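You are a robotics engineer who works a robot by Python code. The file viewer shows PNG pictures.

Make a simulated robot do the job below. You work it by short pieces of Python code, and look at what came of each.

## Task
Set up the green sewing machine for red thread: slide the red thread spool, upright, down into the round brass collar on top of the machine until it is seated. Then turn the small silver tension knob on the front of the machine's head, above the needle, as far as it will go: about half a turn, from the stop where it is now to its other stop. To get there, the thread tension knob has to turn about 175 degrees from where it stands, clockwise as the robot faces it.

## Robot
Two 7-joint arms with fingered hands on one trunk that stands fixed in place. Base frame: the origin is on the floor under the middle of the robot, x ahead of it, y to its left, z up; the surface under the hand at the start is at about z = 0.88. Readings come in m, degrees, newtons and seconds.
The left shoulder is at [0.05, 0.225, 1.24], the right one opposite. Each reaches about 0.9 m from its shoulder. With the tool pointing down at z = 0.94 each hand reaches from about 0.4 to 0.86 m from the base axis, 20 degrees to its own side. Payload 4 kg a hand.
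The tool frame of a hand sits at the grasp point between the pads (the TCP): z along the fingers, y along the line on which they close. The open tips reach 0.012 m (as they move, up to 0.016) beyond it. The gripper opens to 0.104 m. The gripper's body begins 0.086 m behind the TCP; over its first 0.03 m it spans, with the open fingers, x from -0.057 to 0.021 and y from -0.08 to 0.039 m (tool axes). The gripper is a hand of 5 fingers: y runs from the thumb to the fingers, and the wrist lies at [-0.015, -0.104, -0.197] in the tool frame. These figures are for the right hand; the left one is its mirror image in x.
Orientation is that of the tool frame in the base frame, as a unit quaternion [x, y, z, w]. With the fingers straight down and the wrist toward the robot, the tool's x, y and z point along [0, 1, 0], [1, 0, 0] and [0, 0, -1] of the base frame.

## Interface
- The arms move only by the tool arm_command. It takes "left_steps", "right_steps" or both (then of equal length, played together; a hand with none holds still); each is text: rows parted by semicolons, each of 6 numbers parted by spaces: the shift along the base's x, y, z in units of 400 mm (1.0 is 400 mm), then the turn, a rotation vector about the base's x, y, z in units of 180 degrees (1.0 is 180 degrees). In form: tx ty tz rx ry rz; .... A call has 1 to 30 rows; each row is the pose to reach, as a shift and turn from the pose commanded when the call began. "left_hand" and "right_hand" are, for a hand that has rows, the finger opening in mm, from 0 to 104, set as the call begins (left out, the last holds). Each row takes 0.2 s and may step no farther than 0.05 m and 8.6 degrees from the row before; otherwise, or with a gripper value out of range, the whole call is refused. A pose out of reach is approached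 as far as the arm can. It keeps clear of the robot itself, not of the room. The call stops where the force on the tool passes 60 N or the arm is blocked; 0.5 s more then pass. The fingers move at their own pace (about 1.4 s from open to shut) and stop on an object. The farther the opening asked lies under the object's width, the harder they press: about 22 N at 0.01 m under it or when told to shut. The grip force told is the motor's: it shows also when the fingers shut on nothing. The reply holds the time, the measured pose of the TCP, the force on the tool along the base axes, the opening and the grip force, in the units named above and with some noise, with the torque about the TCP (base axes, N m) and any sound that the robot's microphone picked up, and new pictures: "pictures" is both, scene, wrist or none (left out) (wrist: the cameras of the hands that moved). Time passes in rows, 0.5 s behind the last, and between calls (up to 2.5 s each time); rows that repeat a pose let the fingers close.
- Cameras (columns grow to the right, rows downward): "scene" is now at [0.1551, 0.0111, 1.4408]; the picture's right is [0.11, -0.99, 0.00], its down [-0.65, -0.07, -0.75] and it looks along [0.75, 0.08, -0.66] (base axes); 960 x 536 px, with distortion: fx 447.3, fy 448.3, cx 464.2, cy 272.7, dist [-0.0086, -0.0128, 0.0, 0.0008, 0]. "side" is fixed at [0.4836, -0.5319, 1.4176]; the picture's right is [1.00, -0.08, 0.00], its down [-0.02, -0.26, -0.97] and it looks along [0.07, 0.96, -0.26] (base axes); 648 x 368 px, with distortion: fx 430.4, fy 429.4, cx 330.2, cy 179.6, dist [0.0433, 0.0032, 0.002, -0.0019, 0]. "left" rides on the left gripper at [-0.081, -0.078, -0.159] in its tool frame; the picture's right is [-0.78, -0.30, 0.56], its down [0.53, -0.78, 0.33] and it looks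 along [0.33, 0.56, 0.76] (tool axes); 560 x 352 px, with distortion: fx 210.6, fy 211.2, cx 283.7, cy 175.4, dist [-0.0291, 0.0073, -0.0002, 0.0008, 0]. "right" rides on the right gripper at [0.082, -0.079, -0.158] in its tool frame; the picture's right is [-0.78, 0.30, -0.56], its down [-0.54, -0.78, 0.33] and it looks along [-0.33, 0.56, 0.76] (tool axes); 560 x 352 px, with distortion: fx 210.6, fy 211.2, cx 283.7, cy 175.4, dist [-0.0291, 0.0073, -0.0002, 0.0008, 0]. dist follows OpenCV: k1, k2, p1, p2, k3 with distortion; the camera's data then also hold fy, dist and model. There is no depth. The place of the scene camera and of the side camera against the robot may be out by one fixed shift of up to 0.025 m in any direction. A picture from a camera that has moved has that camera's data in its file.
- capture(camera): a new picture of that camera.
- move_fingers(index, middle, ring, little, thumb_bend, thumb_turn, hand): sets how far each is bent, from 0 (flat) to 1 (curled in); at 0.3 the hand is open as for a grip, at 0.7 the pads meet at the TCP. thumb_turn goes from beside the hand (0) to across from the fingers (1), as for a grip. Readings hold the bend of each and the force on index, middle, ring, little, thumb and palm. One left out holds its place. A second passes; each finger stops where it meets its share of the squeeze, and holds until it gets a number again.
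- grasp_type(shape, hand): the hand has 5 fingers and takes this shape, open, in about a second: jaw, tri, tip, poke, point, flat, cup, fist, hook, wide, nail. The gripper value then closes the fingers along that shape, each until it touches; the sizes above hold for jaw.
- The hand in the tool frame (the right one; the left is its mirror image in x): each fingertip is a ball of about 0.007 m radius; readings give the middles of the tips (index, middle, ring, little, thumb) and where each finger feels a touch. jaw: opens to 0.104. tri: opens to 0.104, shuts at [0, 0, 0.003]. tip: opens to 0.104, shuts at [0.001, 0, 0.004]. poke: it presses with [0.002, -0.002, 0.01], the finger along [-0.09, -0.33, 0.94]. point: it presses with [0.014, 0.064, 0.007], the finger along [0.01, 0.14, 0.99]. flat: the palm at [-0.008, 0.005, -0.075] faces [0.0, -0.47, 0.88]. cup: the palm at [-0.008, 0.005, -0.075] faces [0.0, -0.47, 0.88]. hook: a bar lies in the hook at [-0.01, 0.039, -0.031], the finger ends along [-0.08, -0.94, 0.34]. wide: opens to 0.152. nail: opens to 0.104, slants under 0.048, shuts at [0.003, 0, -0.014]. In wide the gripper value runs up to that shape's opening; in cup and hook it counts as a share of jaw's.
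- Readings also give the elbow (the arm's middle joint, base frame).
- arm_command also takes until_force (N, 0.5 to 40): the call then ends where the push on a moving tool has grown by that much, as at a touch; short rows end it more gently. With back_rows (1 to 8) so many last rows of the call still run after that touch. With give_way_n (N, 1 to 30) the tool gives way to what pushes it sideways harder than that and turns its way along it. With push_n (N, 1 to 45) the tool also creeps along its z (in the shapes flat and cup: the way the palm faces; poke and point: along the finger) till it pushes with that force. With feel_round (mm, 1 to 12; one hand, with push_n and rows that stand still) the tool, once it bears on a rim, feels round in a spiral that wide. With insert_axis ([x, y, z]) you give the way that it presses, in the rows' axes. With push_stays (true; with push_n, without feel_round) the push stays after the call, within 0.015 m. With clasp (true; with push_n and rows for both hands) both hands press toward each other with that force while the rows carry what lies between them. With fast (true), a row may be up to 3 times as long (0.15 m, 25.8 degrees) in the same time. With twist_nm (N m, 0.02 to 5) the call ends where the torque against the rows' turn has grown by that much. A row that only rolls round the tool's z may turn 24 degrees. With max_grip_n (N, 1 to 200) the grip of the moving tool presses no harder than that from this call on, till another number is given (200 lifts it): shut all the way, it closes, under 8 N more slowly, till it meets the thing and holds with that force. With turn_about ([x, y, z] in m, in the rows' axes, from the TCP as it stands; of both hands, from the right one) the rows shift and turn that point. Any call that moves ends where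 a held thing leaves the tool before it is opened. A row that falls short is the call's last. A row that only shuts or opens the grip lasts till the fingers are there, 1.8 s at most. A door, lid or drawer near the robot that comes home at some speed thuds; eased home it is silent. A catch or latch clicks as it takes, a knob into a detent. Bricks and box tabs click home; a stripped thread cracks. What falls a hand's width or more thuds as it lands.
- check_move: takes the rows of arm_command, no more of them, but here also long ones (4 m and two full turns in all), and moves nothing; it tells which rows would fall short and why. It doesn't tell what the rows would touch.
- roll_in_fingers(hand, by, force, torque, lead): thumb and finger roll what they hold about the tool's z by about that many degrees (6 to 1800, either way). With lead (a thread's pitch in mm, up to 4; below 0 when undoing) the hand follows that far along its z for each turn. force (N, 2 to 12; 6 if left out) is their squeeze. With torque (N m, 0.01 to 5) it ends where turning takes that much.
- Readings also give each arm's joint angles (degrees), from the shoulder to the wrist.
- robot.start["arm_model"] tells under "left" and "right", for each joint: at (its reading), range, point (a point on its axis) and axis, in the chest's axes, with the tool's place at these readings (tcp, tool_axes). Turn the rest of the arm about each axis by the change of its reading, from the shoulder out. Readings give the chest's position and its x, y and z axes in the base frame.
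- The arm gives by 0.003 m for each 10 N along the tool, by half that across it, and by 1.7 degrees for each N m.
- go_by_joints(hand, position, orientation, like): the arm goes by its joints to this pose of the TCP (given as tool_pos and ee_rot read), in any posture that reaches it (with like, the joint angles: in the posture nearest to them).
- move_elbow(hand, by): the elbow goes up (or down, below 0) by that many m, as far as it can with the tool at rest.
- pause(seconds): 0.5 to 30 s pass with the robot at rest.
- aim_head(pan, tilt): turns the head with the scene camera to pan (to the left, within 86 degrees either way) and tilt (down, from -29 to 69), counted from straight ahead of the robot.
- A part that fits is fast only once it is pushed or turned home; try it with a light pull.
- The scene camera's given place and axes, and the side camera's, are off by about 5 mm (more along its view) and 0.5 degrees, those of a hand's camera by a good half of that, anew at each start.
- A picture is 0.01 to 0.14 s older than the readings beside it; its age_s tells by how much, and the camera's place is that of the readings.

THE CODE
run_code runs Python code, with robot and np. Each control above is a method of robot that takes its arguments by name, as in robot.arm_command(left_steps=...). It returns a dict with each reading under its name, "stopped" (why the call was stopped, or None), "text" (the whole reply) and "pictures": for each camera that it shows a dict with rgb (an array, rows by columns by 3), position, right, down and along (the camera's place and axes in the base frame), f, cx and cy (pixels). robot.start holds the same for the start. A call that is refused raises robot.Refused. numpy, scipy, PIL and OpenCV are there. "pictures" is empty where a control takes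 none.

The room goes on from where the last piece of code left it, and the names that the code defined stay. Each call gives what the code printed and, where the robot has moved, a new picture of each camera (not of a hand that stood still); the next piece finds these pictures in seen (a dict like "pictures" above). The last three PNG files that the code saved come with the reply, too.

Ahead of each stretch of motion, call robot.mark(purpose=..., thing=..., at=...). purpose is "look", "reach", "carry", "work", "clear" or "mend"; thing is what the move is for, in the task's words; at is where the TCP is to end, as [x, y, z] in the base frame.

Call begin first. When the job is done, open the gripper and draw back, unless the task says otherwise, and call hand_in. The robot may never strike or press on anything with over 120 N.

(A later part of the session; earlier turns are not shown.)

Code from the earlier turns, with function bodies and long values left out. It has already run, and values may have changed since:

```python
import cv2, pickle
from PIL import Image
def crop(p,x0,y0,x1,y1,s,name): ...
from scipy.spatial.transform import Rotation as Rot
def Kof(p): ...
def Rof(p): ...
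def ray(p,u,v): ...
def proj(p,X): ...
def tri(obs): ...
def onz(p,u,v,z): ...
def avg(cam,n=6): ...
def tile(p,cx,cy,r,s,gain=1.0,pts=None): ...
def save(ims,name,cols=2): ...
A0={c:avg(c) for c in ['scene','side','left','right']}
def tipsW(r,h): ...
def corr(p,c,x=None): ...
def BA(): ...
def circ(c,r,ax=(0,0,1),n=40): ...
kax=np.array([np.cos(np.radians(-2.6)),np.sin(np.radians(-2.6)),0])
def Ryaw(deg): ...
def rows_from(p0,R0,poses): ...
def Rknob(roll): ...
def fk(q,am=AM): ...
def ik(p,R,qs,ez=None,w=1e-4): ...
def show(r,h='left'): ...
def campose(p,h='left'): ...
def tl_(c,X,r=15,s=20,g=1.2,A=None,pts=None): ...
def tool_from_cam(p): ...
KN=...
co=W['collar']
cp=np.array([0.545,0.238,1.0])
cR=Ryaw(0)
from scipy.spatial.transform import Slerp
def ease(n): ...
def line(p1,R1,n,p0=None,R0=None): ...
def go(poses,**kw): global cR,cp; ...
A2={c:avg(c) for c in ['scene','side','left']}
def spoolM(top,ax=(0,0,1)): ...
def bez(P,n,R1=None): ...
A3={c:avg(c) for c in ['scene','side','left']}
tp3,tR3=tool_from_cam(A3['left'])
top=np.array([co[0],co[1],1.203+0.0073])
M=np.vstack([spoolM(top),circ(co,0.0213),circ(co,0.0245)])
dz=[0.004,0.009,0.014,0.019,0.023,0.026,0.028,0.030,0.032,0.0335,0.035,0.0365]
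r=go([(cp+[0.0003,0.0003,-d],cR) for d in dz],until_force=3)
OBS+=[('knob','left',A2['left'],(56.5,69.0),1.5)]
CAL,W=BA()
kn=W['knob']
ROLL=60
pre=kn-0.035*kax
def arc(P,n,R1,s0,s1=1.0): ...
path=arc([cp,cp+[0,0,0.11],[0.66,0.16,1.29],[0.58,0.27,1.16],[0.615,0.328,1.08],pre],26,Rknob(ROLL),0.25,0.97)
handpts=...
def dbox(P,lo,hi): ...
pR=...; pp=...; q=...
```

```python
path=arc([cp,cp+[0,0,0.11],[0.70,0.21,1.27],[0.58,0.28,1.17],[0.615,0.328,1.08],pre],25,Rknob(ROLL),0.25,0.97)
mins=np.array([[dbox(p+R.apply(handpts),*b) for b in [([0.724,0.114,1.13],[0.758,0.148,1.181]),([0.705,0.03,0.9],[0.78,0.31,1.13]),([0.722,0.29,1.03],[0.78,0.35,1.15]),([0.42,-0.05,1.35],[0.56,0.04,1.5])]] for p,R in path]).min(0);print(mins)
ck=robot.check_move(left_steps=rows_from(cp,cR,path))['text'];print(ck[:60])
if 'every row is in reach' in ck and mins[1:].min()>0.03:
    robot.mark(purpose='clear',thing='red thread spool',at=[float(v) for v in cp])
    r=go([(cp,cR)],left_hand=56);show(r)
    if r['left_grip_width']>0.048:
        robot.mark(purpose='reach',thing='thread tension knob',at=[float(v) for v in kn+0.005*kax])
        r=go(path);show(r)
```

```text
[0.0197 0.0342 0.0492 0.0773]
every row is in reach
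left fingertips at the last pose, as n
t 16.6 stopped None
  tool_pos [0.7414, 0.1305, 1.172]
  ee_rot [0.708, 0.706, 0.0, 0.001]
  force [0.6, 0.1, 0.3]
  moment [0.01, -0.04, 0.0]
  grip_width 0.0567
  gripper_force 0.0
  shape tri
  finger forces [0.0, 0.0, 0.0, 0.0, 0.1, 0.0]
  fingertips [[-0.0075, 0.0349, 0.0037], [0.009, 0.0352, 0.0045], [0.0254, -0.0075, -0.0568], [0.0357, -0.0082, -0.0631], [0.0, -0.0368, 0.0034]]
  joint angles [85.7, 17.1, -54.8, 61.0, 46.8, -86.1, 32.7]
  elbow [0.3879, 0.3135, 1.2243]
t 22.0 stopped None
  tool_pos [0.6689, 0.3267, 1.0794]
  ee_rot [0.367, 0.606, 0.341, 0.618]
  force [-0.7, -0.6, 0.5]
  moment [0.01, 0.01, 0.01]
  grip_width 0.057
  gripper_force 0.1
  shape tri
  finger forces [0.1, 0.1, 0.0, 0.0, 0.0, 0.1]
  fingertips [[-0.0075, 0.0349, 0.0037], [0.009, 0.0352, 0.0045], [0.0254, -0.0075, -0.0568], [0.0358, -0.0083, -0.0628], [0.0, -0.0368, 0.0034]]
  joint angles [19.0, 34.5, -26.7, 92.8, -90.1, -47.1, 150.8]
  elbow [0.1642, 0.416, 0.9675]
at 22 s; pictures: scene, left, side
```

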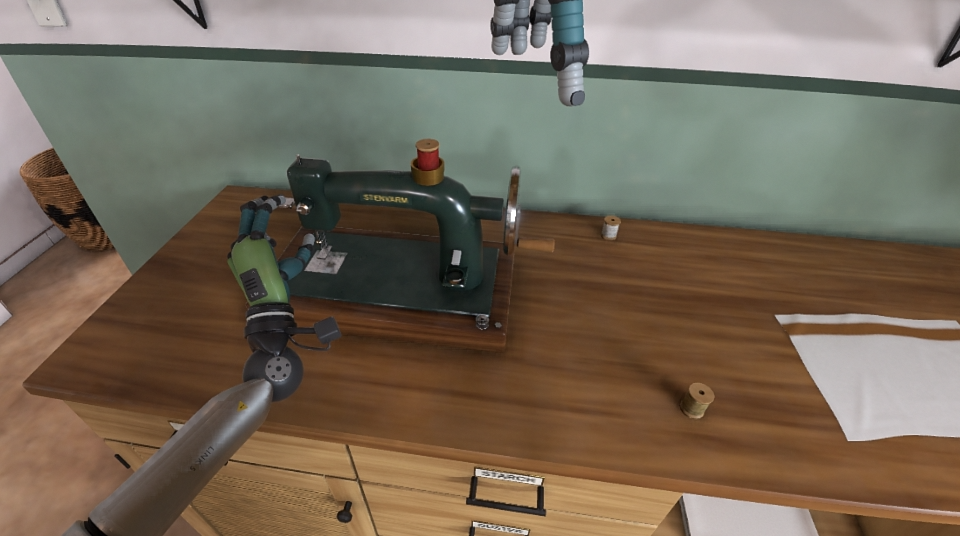

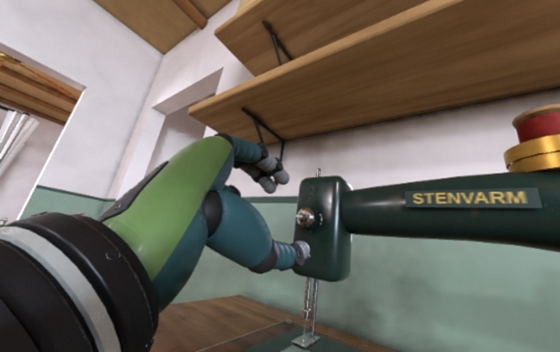

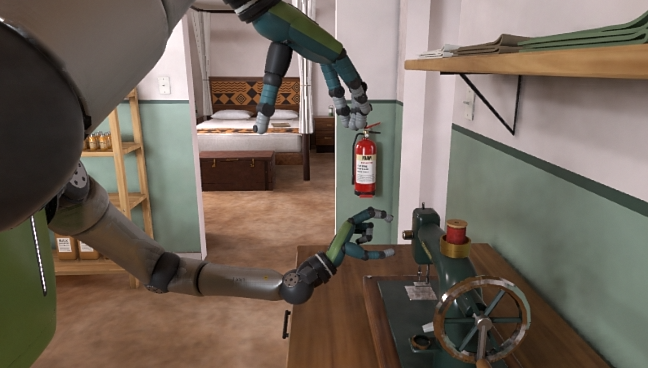

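```python
r4=r
A4={c:avg(c) for c in ['scene','side','left']}
tp4,tR4=tool_from_cam(A4['left']);print(tp4,tR4.as_quat(),cp,cR.as_quat())
t4=tp4+tR4.apply(np.array(r4['left_fingertips']))
top=np.array([co[0],co[1],1.180])
M=np.vstack([spoolM(top)[:40],top,circ(co,0.0213)])
def knobM(k): return np.vstack([circ(k+0.002*kax,0.010,kax,24),circ(k+0.022*kax,0.010,kax,24),k])
save([tl_('scene',M,30,10,1.2,A4),tl_('side',M,30,10,1.2,A4),tl_('left',knobM(kn),20,15,1.2,A4),tl_('left',kn,20,15,1.2,A4)],'a.png')
save([tl_('scene',t4[[0,4]],30,10,1.2,A4),tl_('side',t4[[0,4]],30,10,1.2,A4),tl_('left',t4[[0,1,4]],50,6,1.2,A4),tl_('left',W['pin'],20,15,1.2,A4)],'b.png')
```

```text
[0.6691 0.3272 1.0805] [0.3665 0.6064 0.3403 0.6182] [0.6677 0.3256 1.0791] [0.3674 0.6042 0.3396 0.6202]
at 22 s; pictures: a.png, b.png
```

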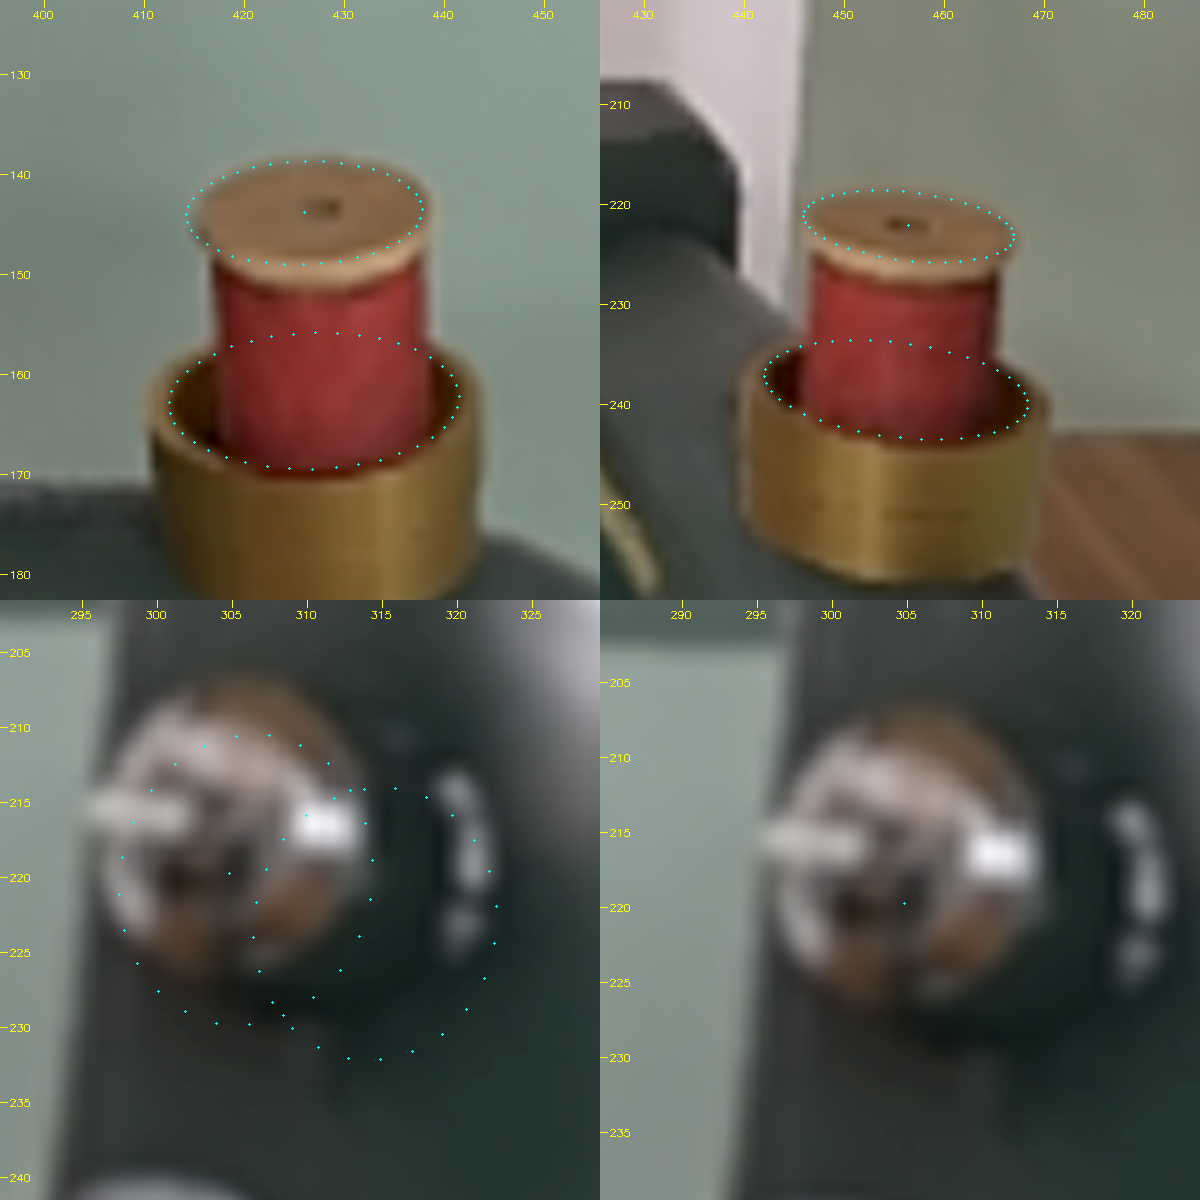

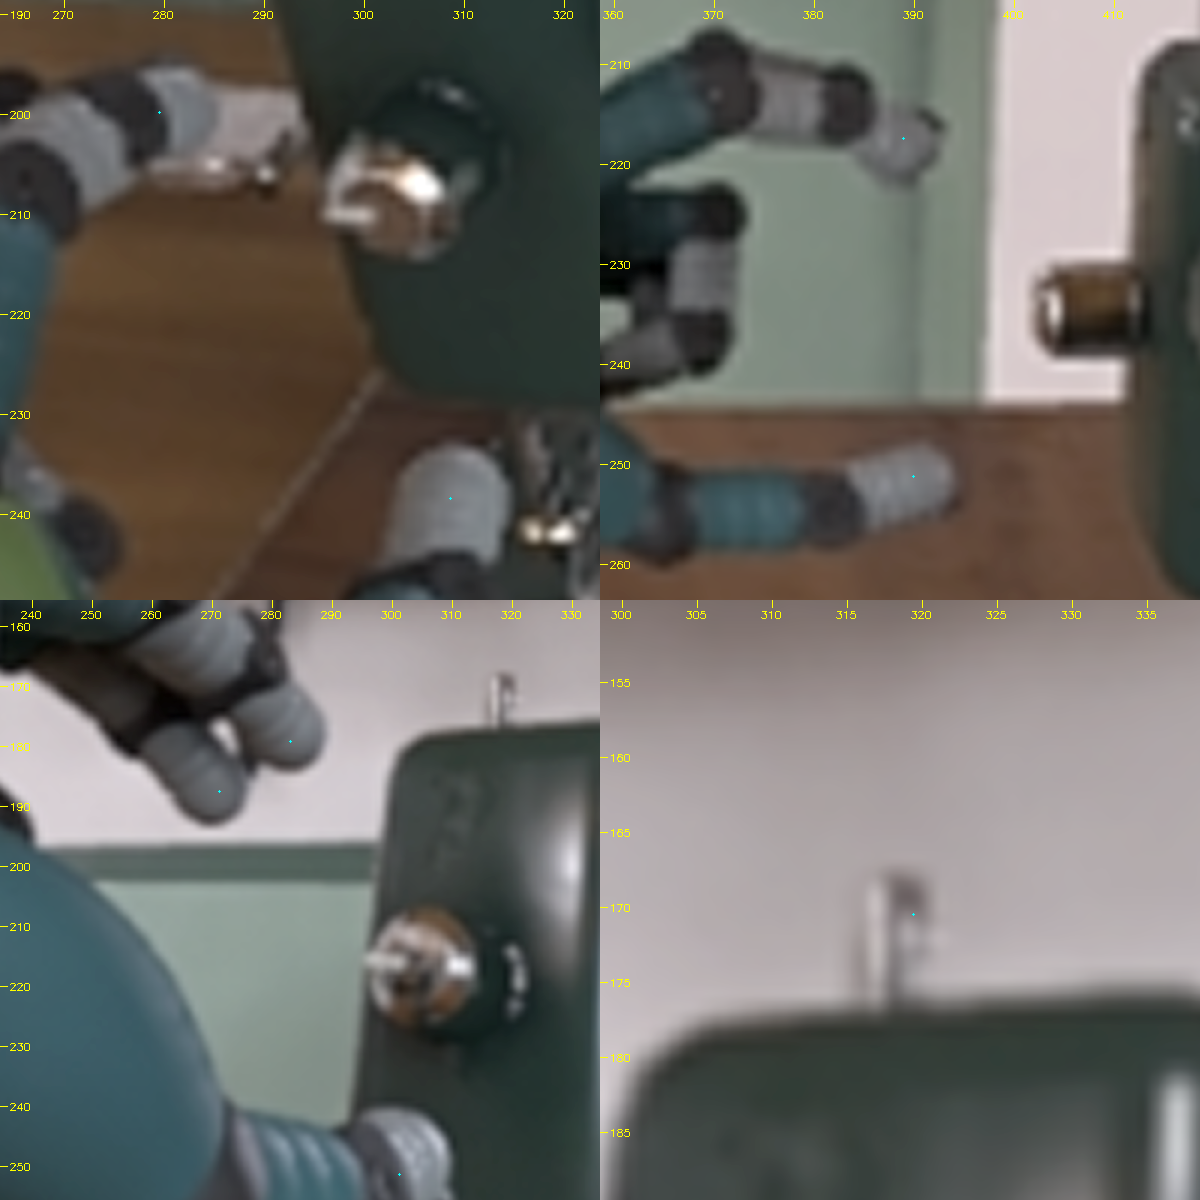

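```python
OBS+=[('knob','left',A4['left'],(303.4,216.4),0.6),('pin','left',A4['left'],(318.2,168.2),0.8),('knob','scene',A4['scene'],(302.3,209.3),0.5),('knob','side',A4['side'],(402.9,234.4),0.4)]
KN+=[(t4[0],'scene',A4['scene'],(280.3,200.0),0.8),(t4[4],'scene',A4['scene'],(308.7,238.7),0.8),(t4[0],'side',A4['side'],(388.6,218.0),0.6),(t4[4],'side',A4['side'],(390.3,251.5),0.6),
(t4[0],'left',A4['left'],(282.7,177.8),0.7),(t4[1],'left',A4['left'],(269.7,187),0.7),(t4[4],'left',A4['left'],(301.3,248.7),1.0)]
CAL,W=BA();kn=W['knob']
print('knob in tool',tR4.inv().apply(kn-tp4))
robot.mark(purpose='reach',thing='thread tension knob',at=[float(v) for v in kn+0.005*kax])
r=robot.grasp_type(shape='tip',hand='left');show(r)
```

```text
rms 0.5233821426566428
[-0.0059  0.0036  0.0173]
[[-0.0002 -0.0007 -0.0042 -0.0017 -0.0031  0.0035]
 [ 0.0001  0.0003  0.0005 -0.0024 -0.      0.0014]
 [ 0.0021  0.0009 -0.0024  0.0042  0.0035 -0.0012]
 [ 0.0059 -0.0024  0.0051  0.004  -0.0045  0.0055]]
bedFL [0.6623 0.3941 0.9339] [0.0013 0.0014 0.0017]
bedFR [0.6458 0.0261 0.9388] [0.0017 0.0009 0.002 ]
collar [0.7398 0.1308 1.1514] [0.001  0.0008 0.0008]
knob [0.701  0.3238 1.0807] [0.0008 0.0008 0.0005]
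olive [ 0.5434 -0.2823  0.9234] [0.0032 0.0031 0.0052]
pin [0.743  0.331  1.1509] [0.0009 0.0008 0.0006]
plBR [0.7779 0.2994 0.9367] [0.0014 0.0014 0.0016]
plFL [0.7201 0.3623 0.9371] [0.0013 0.0013 0.0015]
plFR [0.7179 0.3018 0.9367] [0.0013 0.0012 0.0014]
screwL [0.6465 0.4202 0.9339] [0.0012 0.0014 0.0016]
screwR [0.6288 0.0099 0.9357] [0.0014 0.0009 0.0018]
spool [0.5463 0.2371 0.9223] [0.0008 0.0008 0.0014]
knob in tool [-0.002  -0.0007  0.032 ]
t 22.9 stopped None
  tool_pos [0.6688, 0.3267, 1.0794]
  ee_rot [0.367, 0.606, 0.339, 0.619]
  force [0.7, -0.4, -0.2]
  moment [0.01, 0.01, 0.03]
  grip_width 0.0922
  gripper_force 0.1
  shape tip
  finger forces [0.0, 0.1, 0.0, 0.1, 0.0, 0.1]
  fingertips [[-0.001, 0.0582, 0.0021], [0.0091, -0.0032, -0.045], [0.0254, -0.0075, -0.0568], [0.0358, -0.0083, -0.0628], [0.0007, -0.0593, 0.0017]]
  joint angles [19.0, 34.5, -26.7, 92.9, -89.9, -47.0, 150.7]
  elbow [0.1642, 0.416, 0.9675]
at 23 s; pictures: scene, left, side
```

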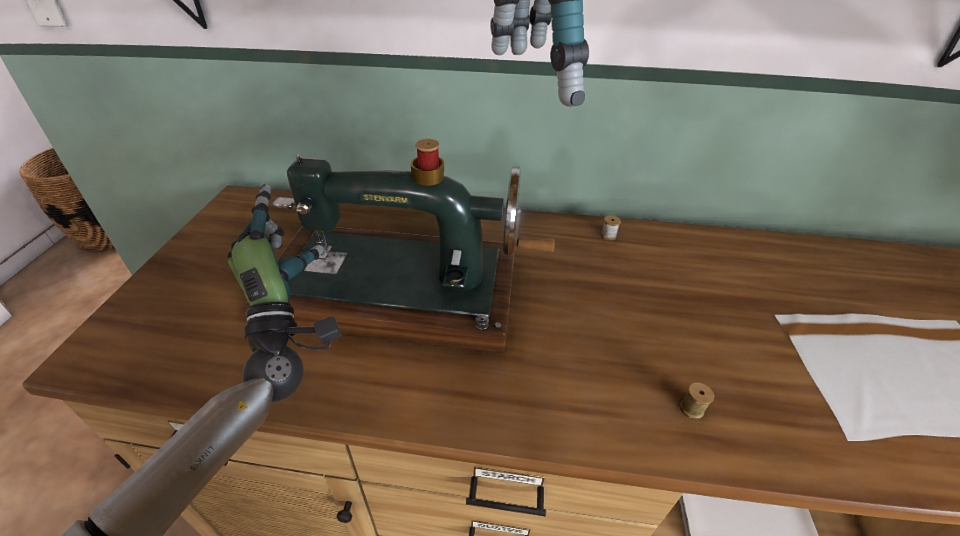

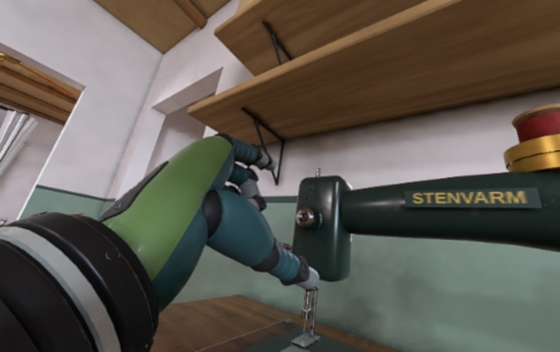

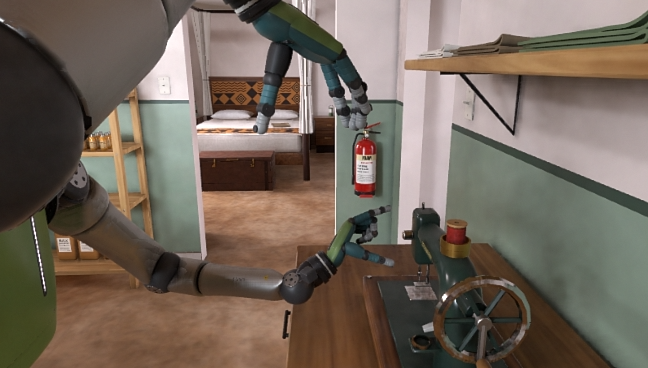

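```python
d=tR4.apply([-0.002,-0.0007,0.0368])
r=go(line(cp+d,cR,6),left_hand=34);show(r)
r5=r
A5={c:avg(c) for c in ['scene','side','left']}
tp5,tR5=tool_from_cam(A5['left']);print(tp5,'knob in tool',tR5.inv().apply(kn-tp5))
t5=tp5+tR5.apply(np.array(r5['left_fingertips']))
M=np.vstack([knobM(kn),t5[[0,4]]])
save([tl_('scene',M,25,12,1.2,A5),tl_('side',M,25,12,1.2,A5),tl_('left',M,37,8,1.2,A5)[[min(i,591) for i in range(600)]][:,[min(i,591) for i in range(600)]],tl_('left',kn,20,15,1.2,A5)],'a.png')
```

```text
t 24.7 stopped None
  tool_pos [0.7052, 0.3225, 1.0799]
  ee_rot [0.368, 0.606, 0.339, 0.619]
  force [-0.6, -0.2, 0.5]
  moment [-0.01, 0.01, -0.03]
  grip_width 0.0335
  gripper_force 0.0
  shape tip
  finger forces [0.0, 0.0, 0.0, 0.1, 0.1, 0.0]
  fingertips [[0.0002, 0.0212, 0.0038], [0.0092, -0.0042, -0.0478], [0.0254, -0.0075, -0.0568], [0.0356, -0.0079, -0.0634], [-0.0004, -0.0214, 0.0033]]
  joint angles [24.9, 31.6, -28.6, 85.3, -92.0, -45.7, 153.4]
  elbow [0.1909, 0.4003, 0.9713]
[0.7051 0.3235 1.0806] knob in tool [ 0.      0.0002 -0.0041]
at 25 s; pictures: scene, left, side, a.png
```

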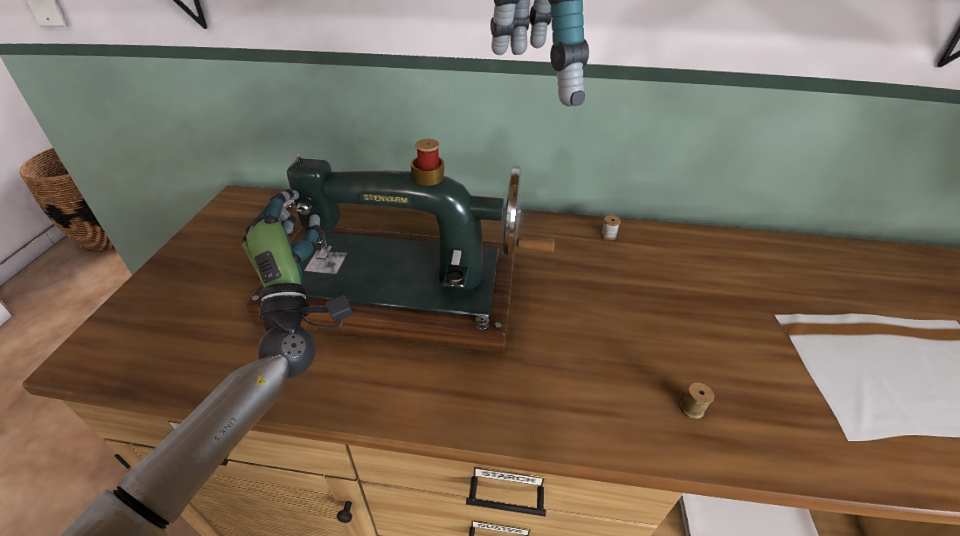

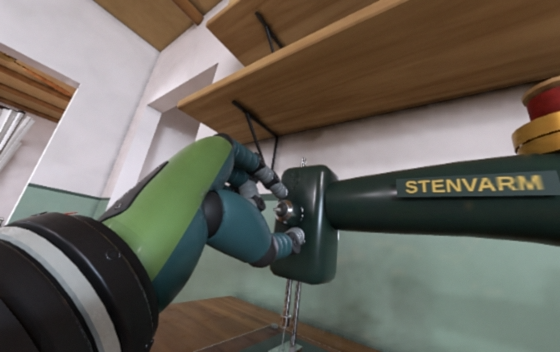

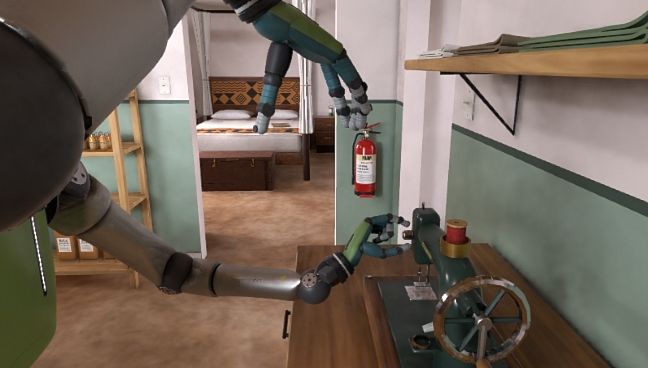

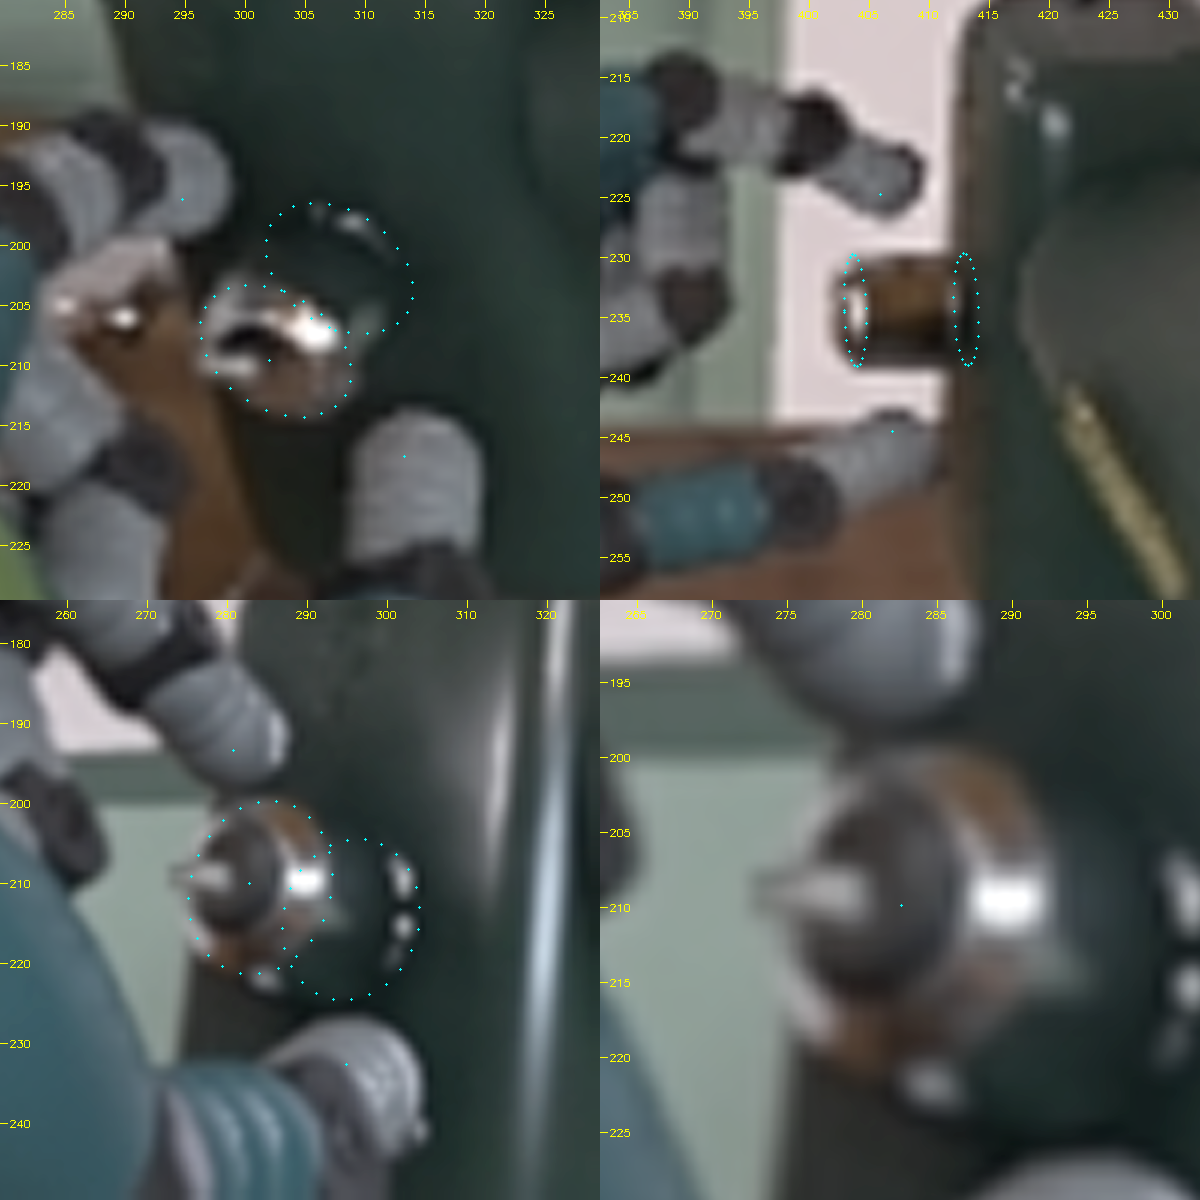

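```python
robot.mark(purpose='work',thing='thread tension knob',at=[float(v) for v in cp])
r=robot.roll_in_fingers(hand='left',by=200,force=6);print(r['text']);print(r['stopped'])
A6={c:avg(c) for c in ['scene','side','left']}
save([tl_('scene',kn,15,20,1.2,A6),tl_('side',kn,15,20,1.2,A6),tl_('left',kn,20,15,1.2,A5),tl_('left',kn,20,15,1.2,A6)],'a.png')
```

```text
t: 39.9
left_tool_pos: [0.7053, 0.3225, 1.0799]
left_ee_rot: [0.368, 0.606, 0.34, 0.618]
left_force: [0.9, -0.9, 0.5]
left_mean force: [0.35, 0.09, 0.04]
left_moment: [0.03, 0.0, 0.03]
left_grip_width: 0.0249
left_gripper_force: 0.2
left_shape: tip
left_bend: [0.6, 0.95, 0.97, 0.99, 0.61, 1.0]
left_finger forces: [0.1, 0.0, 0.0, 0.0, 0.1, 0.1]
left_fingertips: [[-0.0026, 0.0207, 0.004], [0.0074, -0.0041, -0.0508], [0.0252, -0.0069, -0.0595], [0.0364, -0.0078, -0.0652], [0.003, -0.0197, 0.0032]]
left_joint angles: [24.9, 31.6, -28.6, 85.2, -92.0, -45.7, 153.4]
left_elbow: [0.1964, 0.3993, 0.9744]
right_tool_pos: [0.4904, 0.0001, 1.3649]
right_ee_rot: [0.561, 0.828, 0.001, 0.0]
right_force: [-0.2, -0.7, 0.8]
right_mean force: [0.22, -0.05, 0.02]
right_moment: [0.0, 0.0, -0.01]
right_grip_width: 0.1036
right_gripper_force: 0.0
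right_shape: jaw
right_bend: [0.3, 0.3, 0.3, 0.3, 0.3, 0.97]
right_finger forces: [0.0, 0.1, 0.0, 0.0, 0.1, 0.0]
right_fingertips: [[0.0059, 0.058, 0.0035], [-0.0111, 0.0594, 0.0035], [-0.0276, 0.0589, 0.0002], [-0.0427, 0.0573, -0.0185], [0.0001, -0.0592, 0.0021]]
right_joint angles: [119.4, 22.1, -71.9, 91.1, 89.9, -94.0, 50.7]
right_elbow: [0.3338, -0.3391, 1.4074]
chest position: [0.0005, -0.0003, 1.2396]
chest axes: [[1.0, 0.0, 0.0], [0.0, 1.0, 0.0], [0.0, 0.0, 1.0]]
head pan, tilt: [6.0, 41.2]
fingers rolled: 182.0
strokes: 6
stopped: it turns too hard, or the strokes slip, at about 0.09 N m
it turns too hard, or the strokes slip, at about 0.09 N m
at 40 s; pictures: scene, left, side, a.png
```

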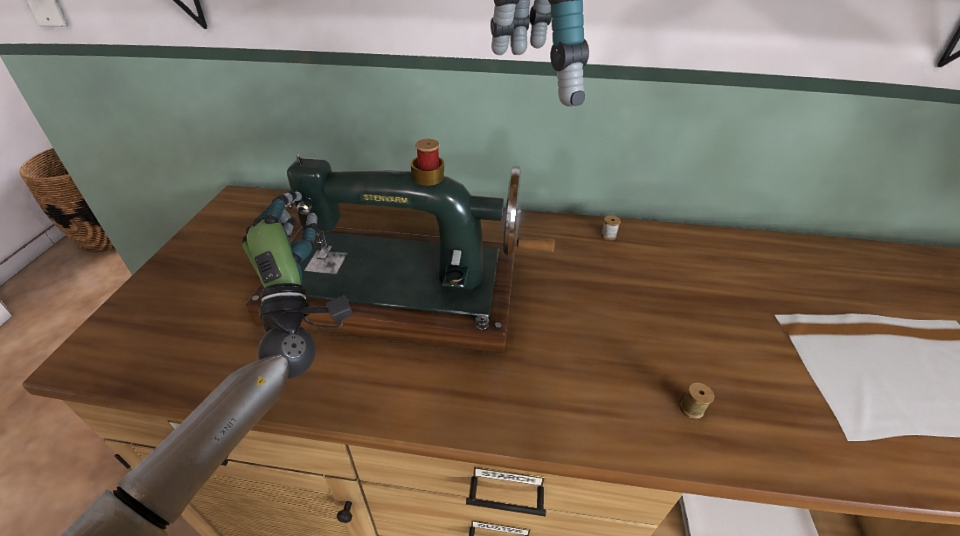

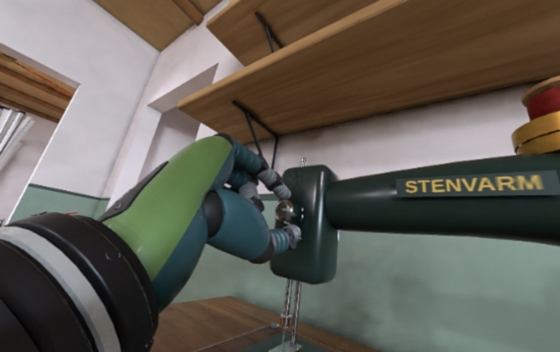

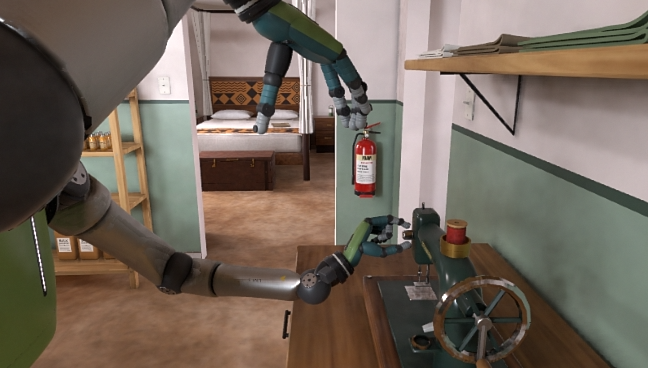

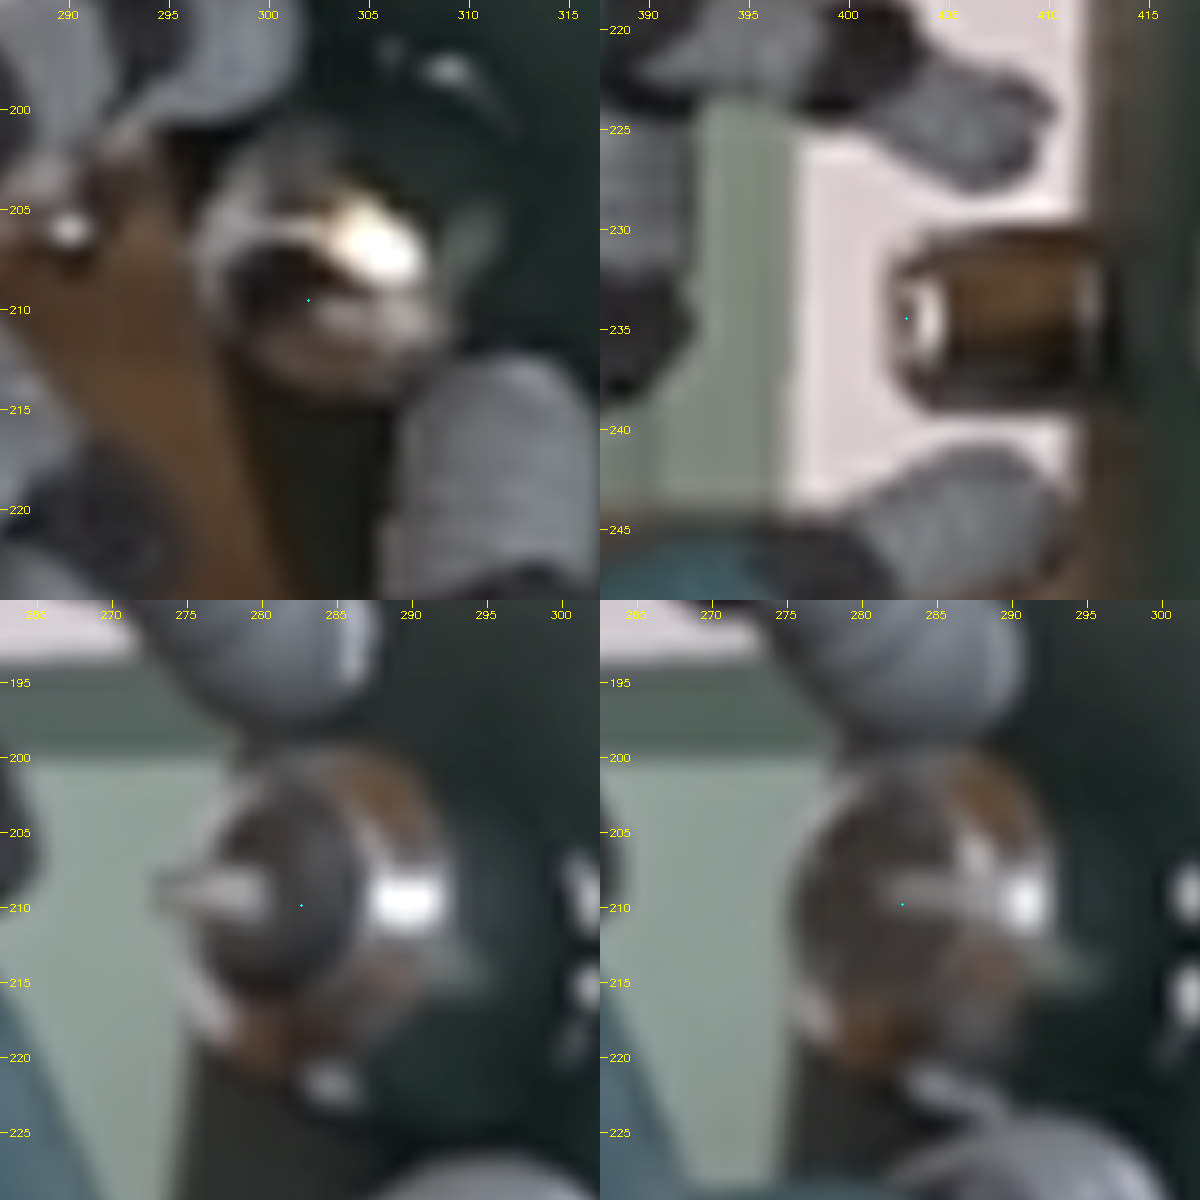

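```python
ey=np.cross([0,0,1],kax)
def face(p,c,dx=-0.001,half=0.015,n=450):
    g=np.linspace(-half,half,n);U,V=np.meshgrid(g,g)
    X=kn+dx*kax-U.reshape(-1,1)*ey-V.reshape(-1,1)*np.array([0,0,1.])
    uv=proj(corr(p,c),X).reshape(n,n,2).astype(np.float32)
    im=cv2.remap(p['rgb'],uv[...,0],uv[...,1],cv2.INTER_CUBIC);return (255*(im/255.)**(1/1.2)).astype(np.uint8)
save([face(A5['left'],'left'),face(A6['left'],'left'),face(A4['scene'],'scene'),face(A6['scene'],'scene')],'a.png')
def onface(p,c,u,v):
    o,d=ray(corr(p,c),u,v);X=o+d*((kn-0.001*kax-o)@kax)/(d@kax)-kn;return np.array([-X@ey,X[2]])
b=onface(A5['left'],'left',276.7,209.0);a=onface(A6['left'],'left',285.2,209.1)
b0=onface(A5['left'],'left',280.3,209.1);b1=onface(A5['left'],'left',273,208.9);a0=onface(A6['left'],'left',281.5,208.8);a1=onface(A6['left'],'left',288.5,209.3)
ang=lambda v:np.degrees(np.arctan2(v[0],v[1]))
print(b,a,ang(b1-b0),ang(a1-a0),ang(a1-a0)-ang(b1-b0))
```

```text
[-0.0061  0.0005] [0.0034 0.0005] -89.88747409225539 92.24318148313161 182.13065557538698
at 40 s; pictures: a.png
```

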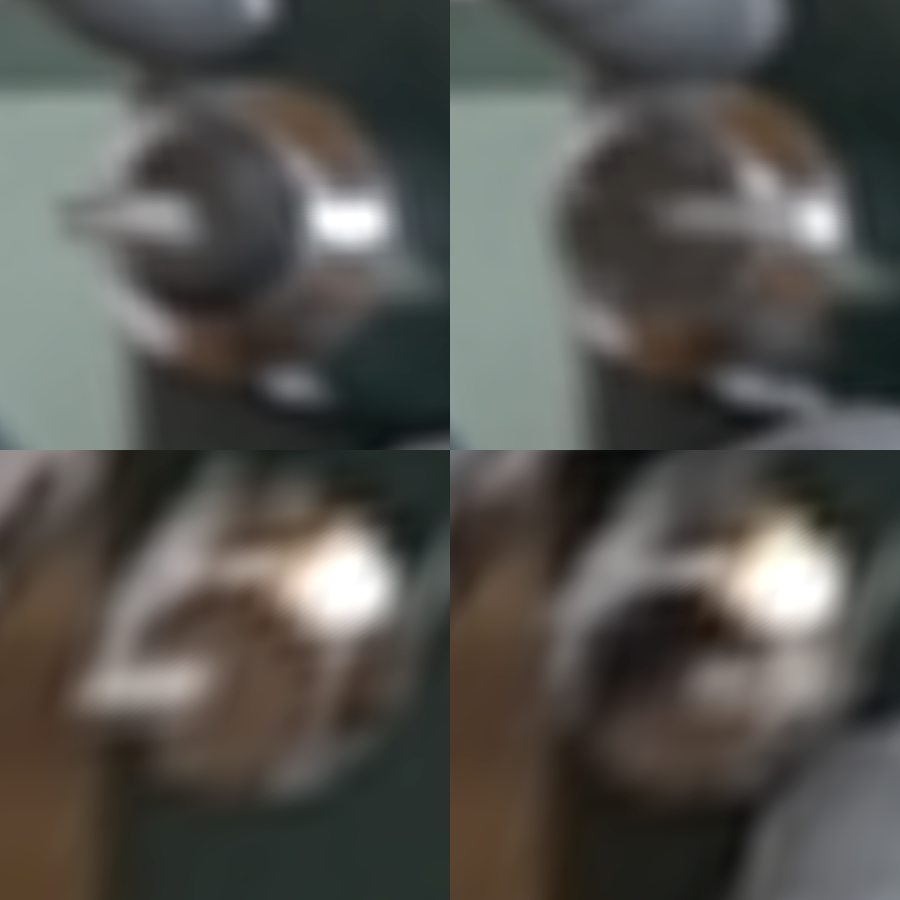

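```python
end=cp-0.12*kax+[0,0,0.04]
path=bez([cp,cp-0.06*kax,cp-0.10*kax+[0,0,0.01],end],10)
print(robot.check_move(left_steps=rows_from(cp,cR,path))['text'][:60])
robot.mark(purpose='clear',thing='thread tension knob',at=[float(v) for v in end])
r=go(path,left_hand=80);show(r)
A7={c:avg(c) for c in ['scene','side','left']}
save([face(A0['scene'],'scene'),face(A7['scene'],'scene'),face(A4['left'],'left'),face(A7['left'],'left')],'a.png')
d=np.abs(A7['scene']['rgb'].astype(int)-A0['scene']['rgb'].astype(int)).max(2)
Image.fromarray(np.vstack([cv2.resize(A7['scene']['rgb'][120:420,220:740],None,fx=2,fy=2,interpolation=cv2.INTER_CUBIC),cv2.resize(np.dstack([np.clip(d*4,0,255).astype(np.uint8)]*3)[120:420,220:740],None,fx=2,fy=2)])).save('b.png')
```

```text
every row is in reach
left fingertips at the last pose, as n
t 42.2 stopped None
  tool_pos [0.586, 0.3287, 1.1199]
  ee_rot [0.368, 0.606, 0.339, 0.618]
  force [-0.8, -0.1, 0.1]
  moment [0.01, -0.01, 0.02]
  grip_width 0.0821
  gripper_force 0.1
  shape tip
  finger forces [0.0, 0.0, 0.0, 0.1, 0.0, 0.0]
  fingertips [[0.0002, 0.0471, 0.0041], [0.0077, -0.0039, -0.0474], [0.0246, -0.0063, -0.0547], [0.0369, -0.0081, -0.0623], [-0.0008, -0.0482, 0.003]]
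  joint angles [6.0, 40.9, -19.3, 113.4, -80.6, -48.7, 139.3]
  elbow [0.0966, 0.4502, 0.9757]
at 42 s; pictures: scene, left, side, a.png, b.png
```

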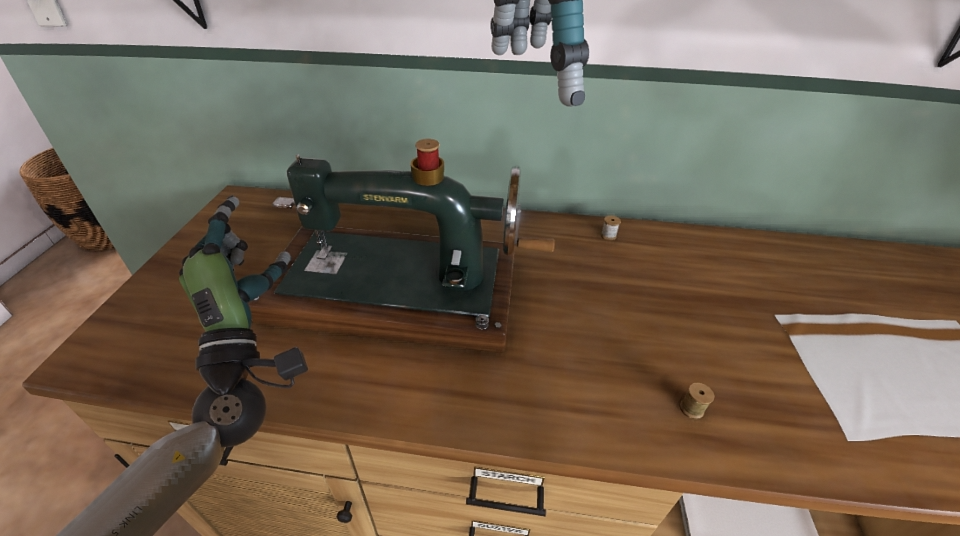

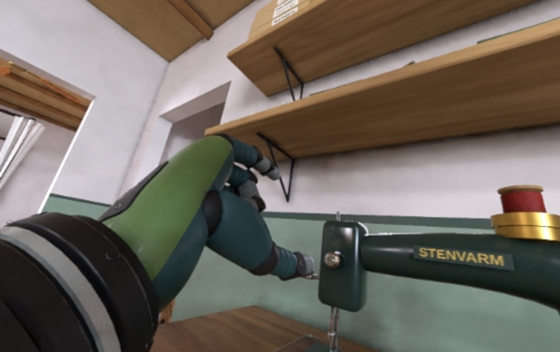

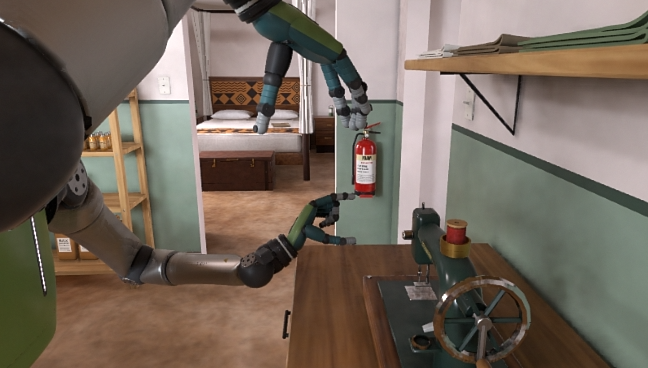

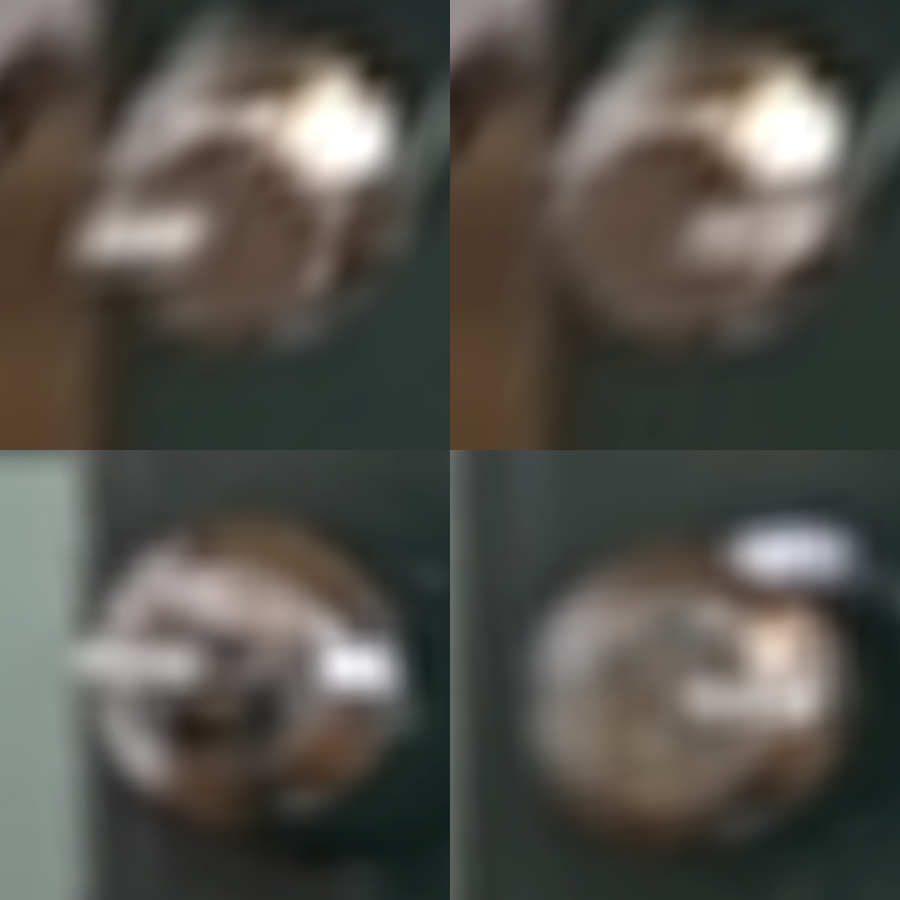

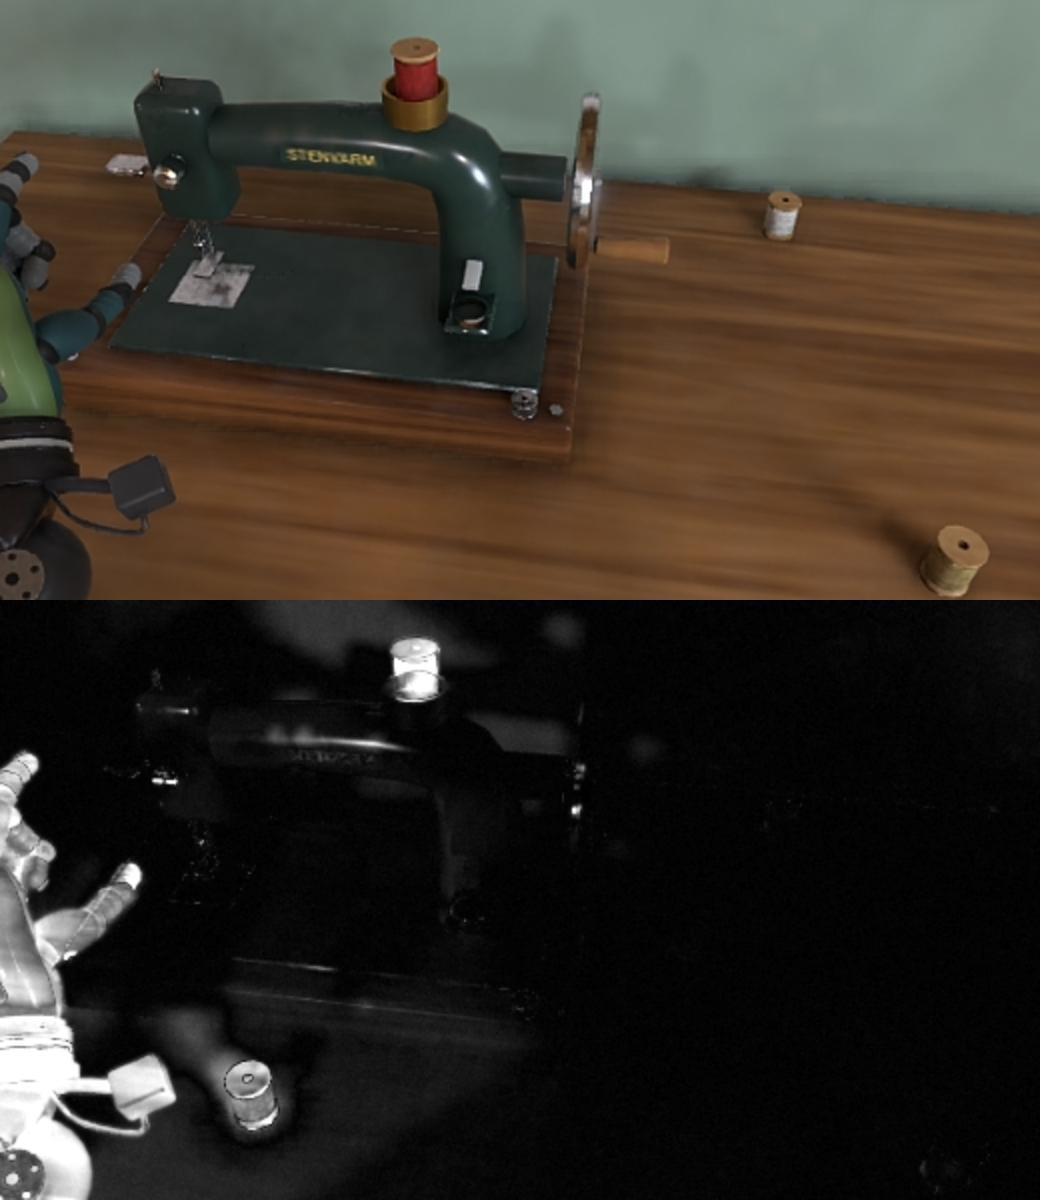

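Request:
hand_in()

```text
Handed in.
```

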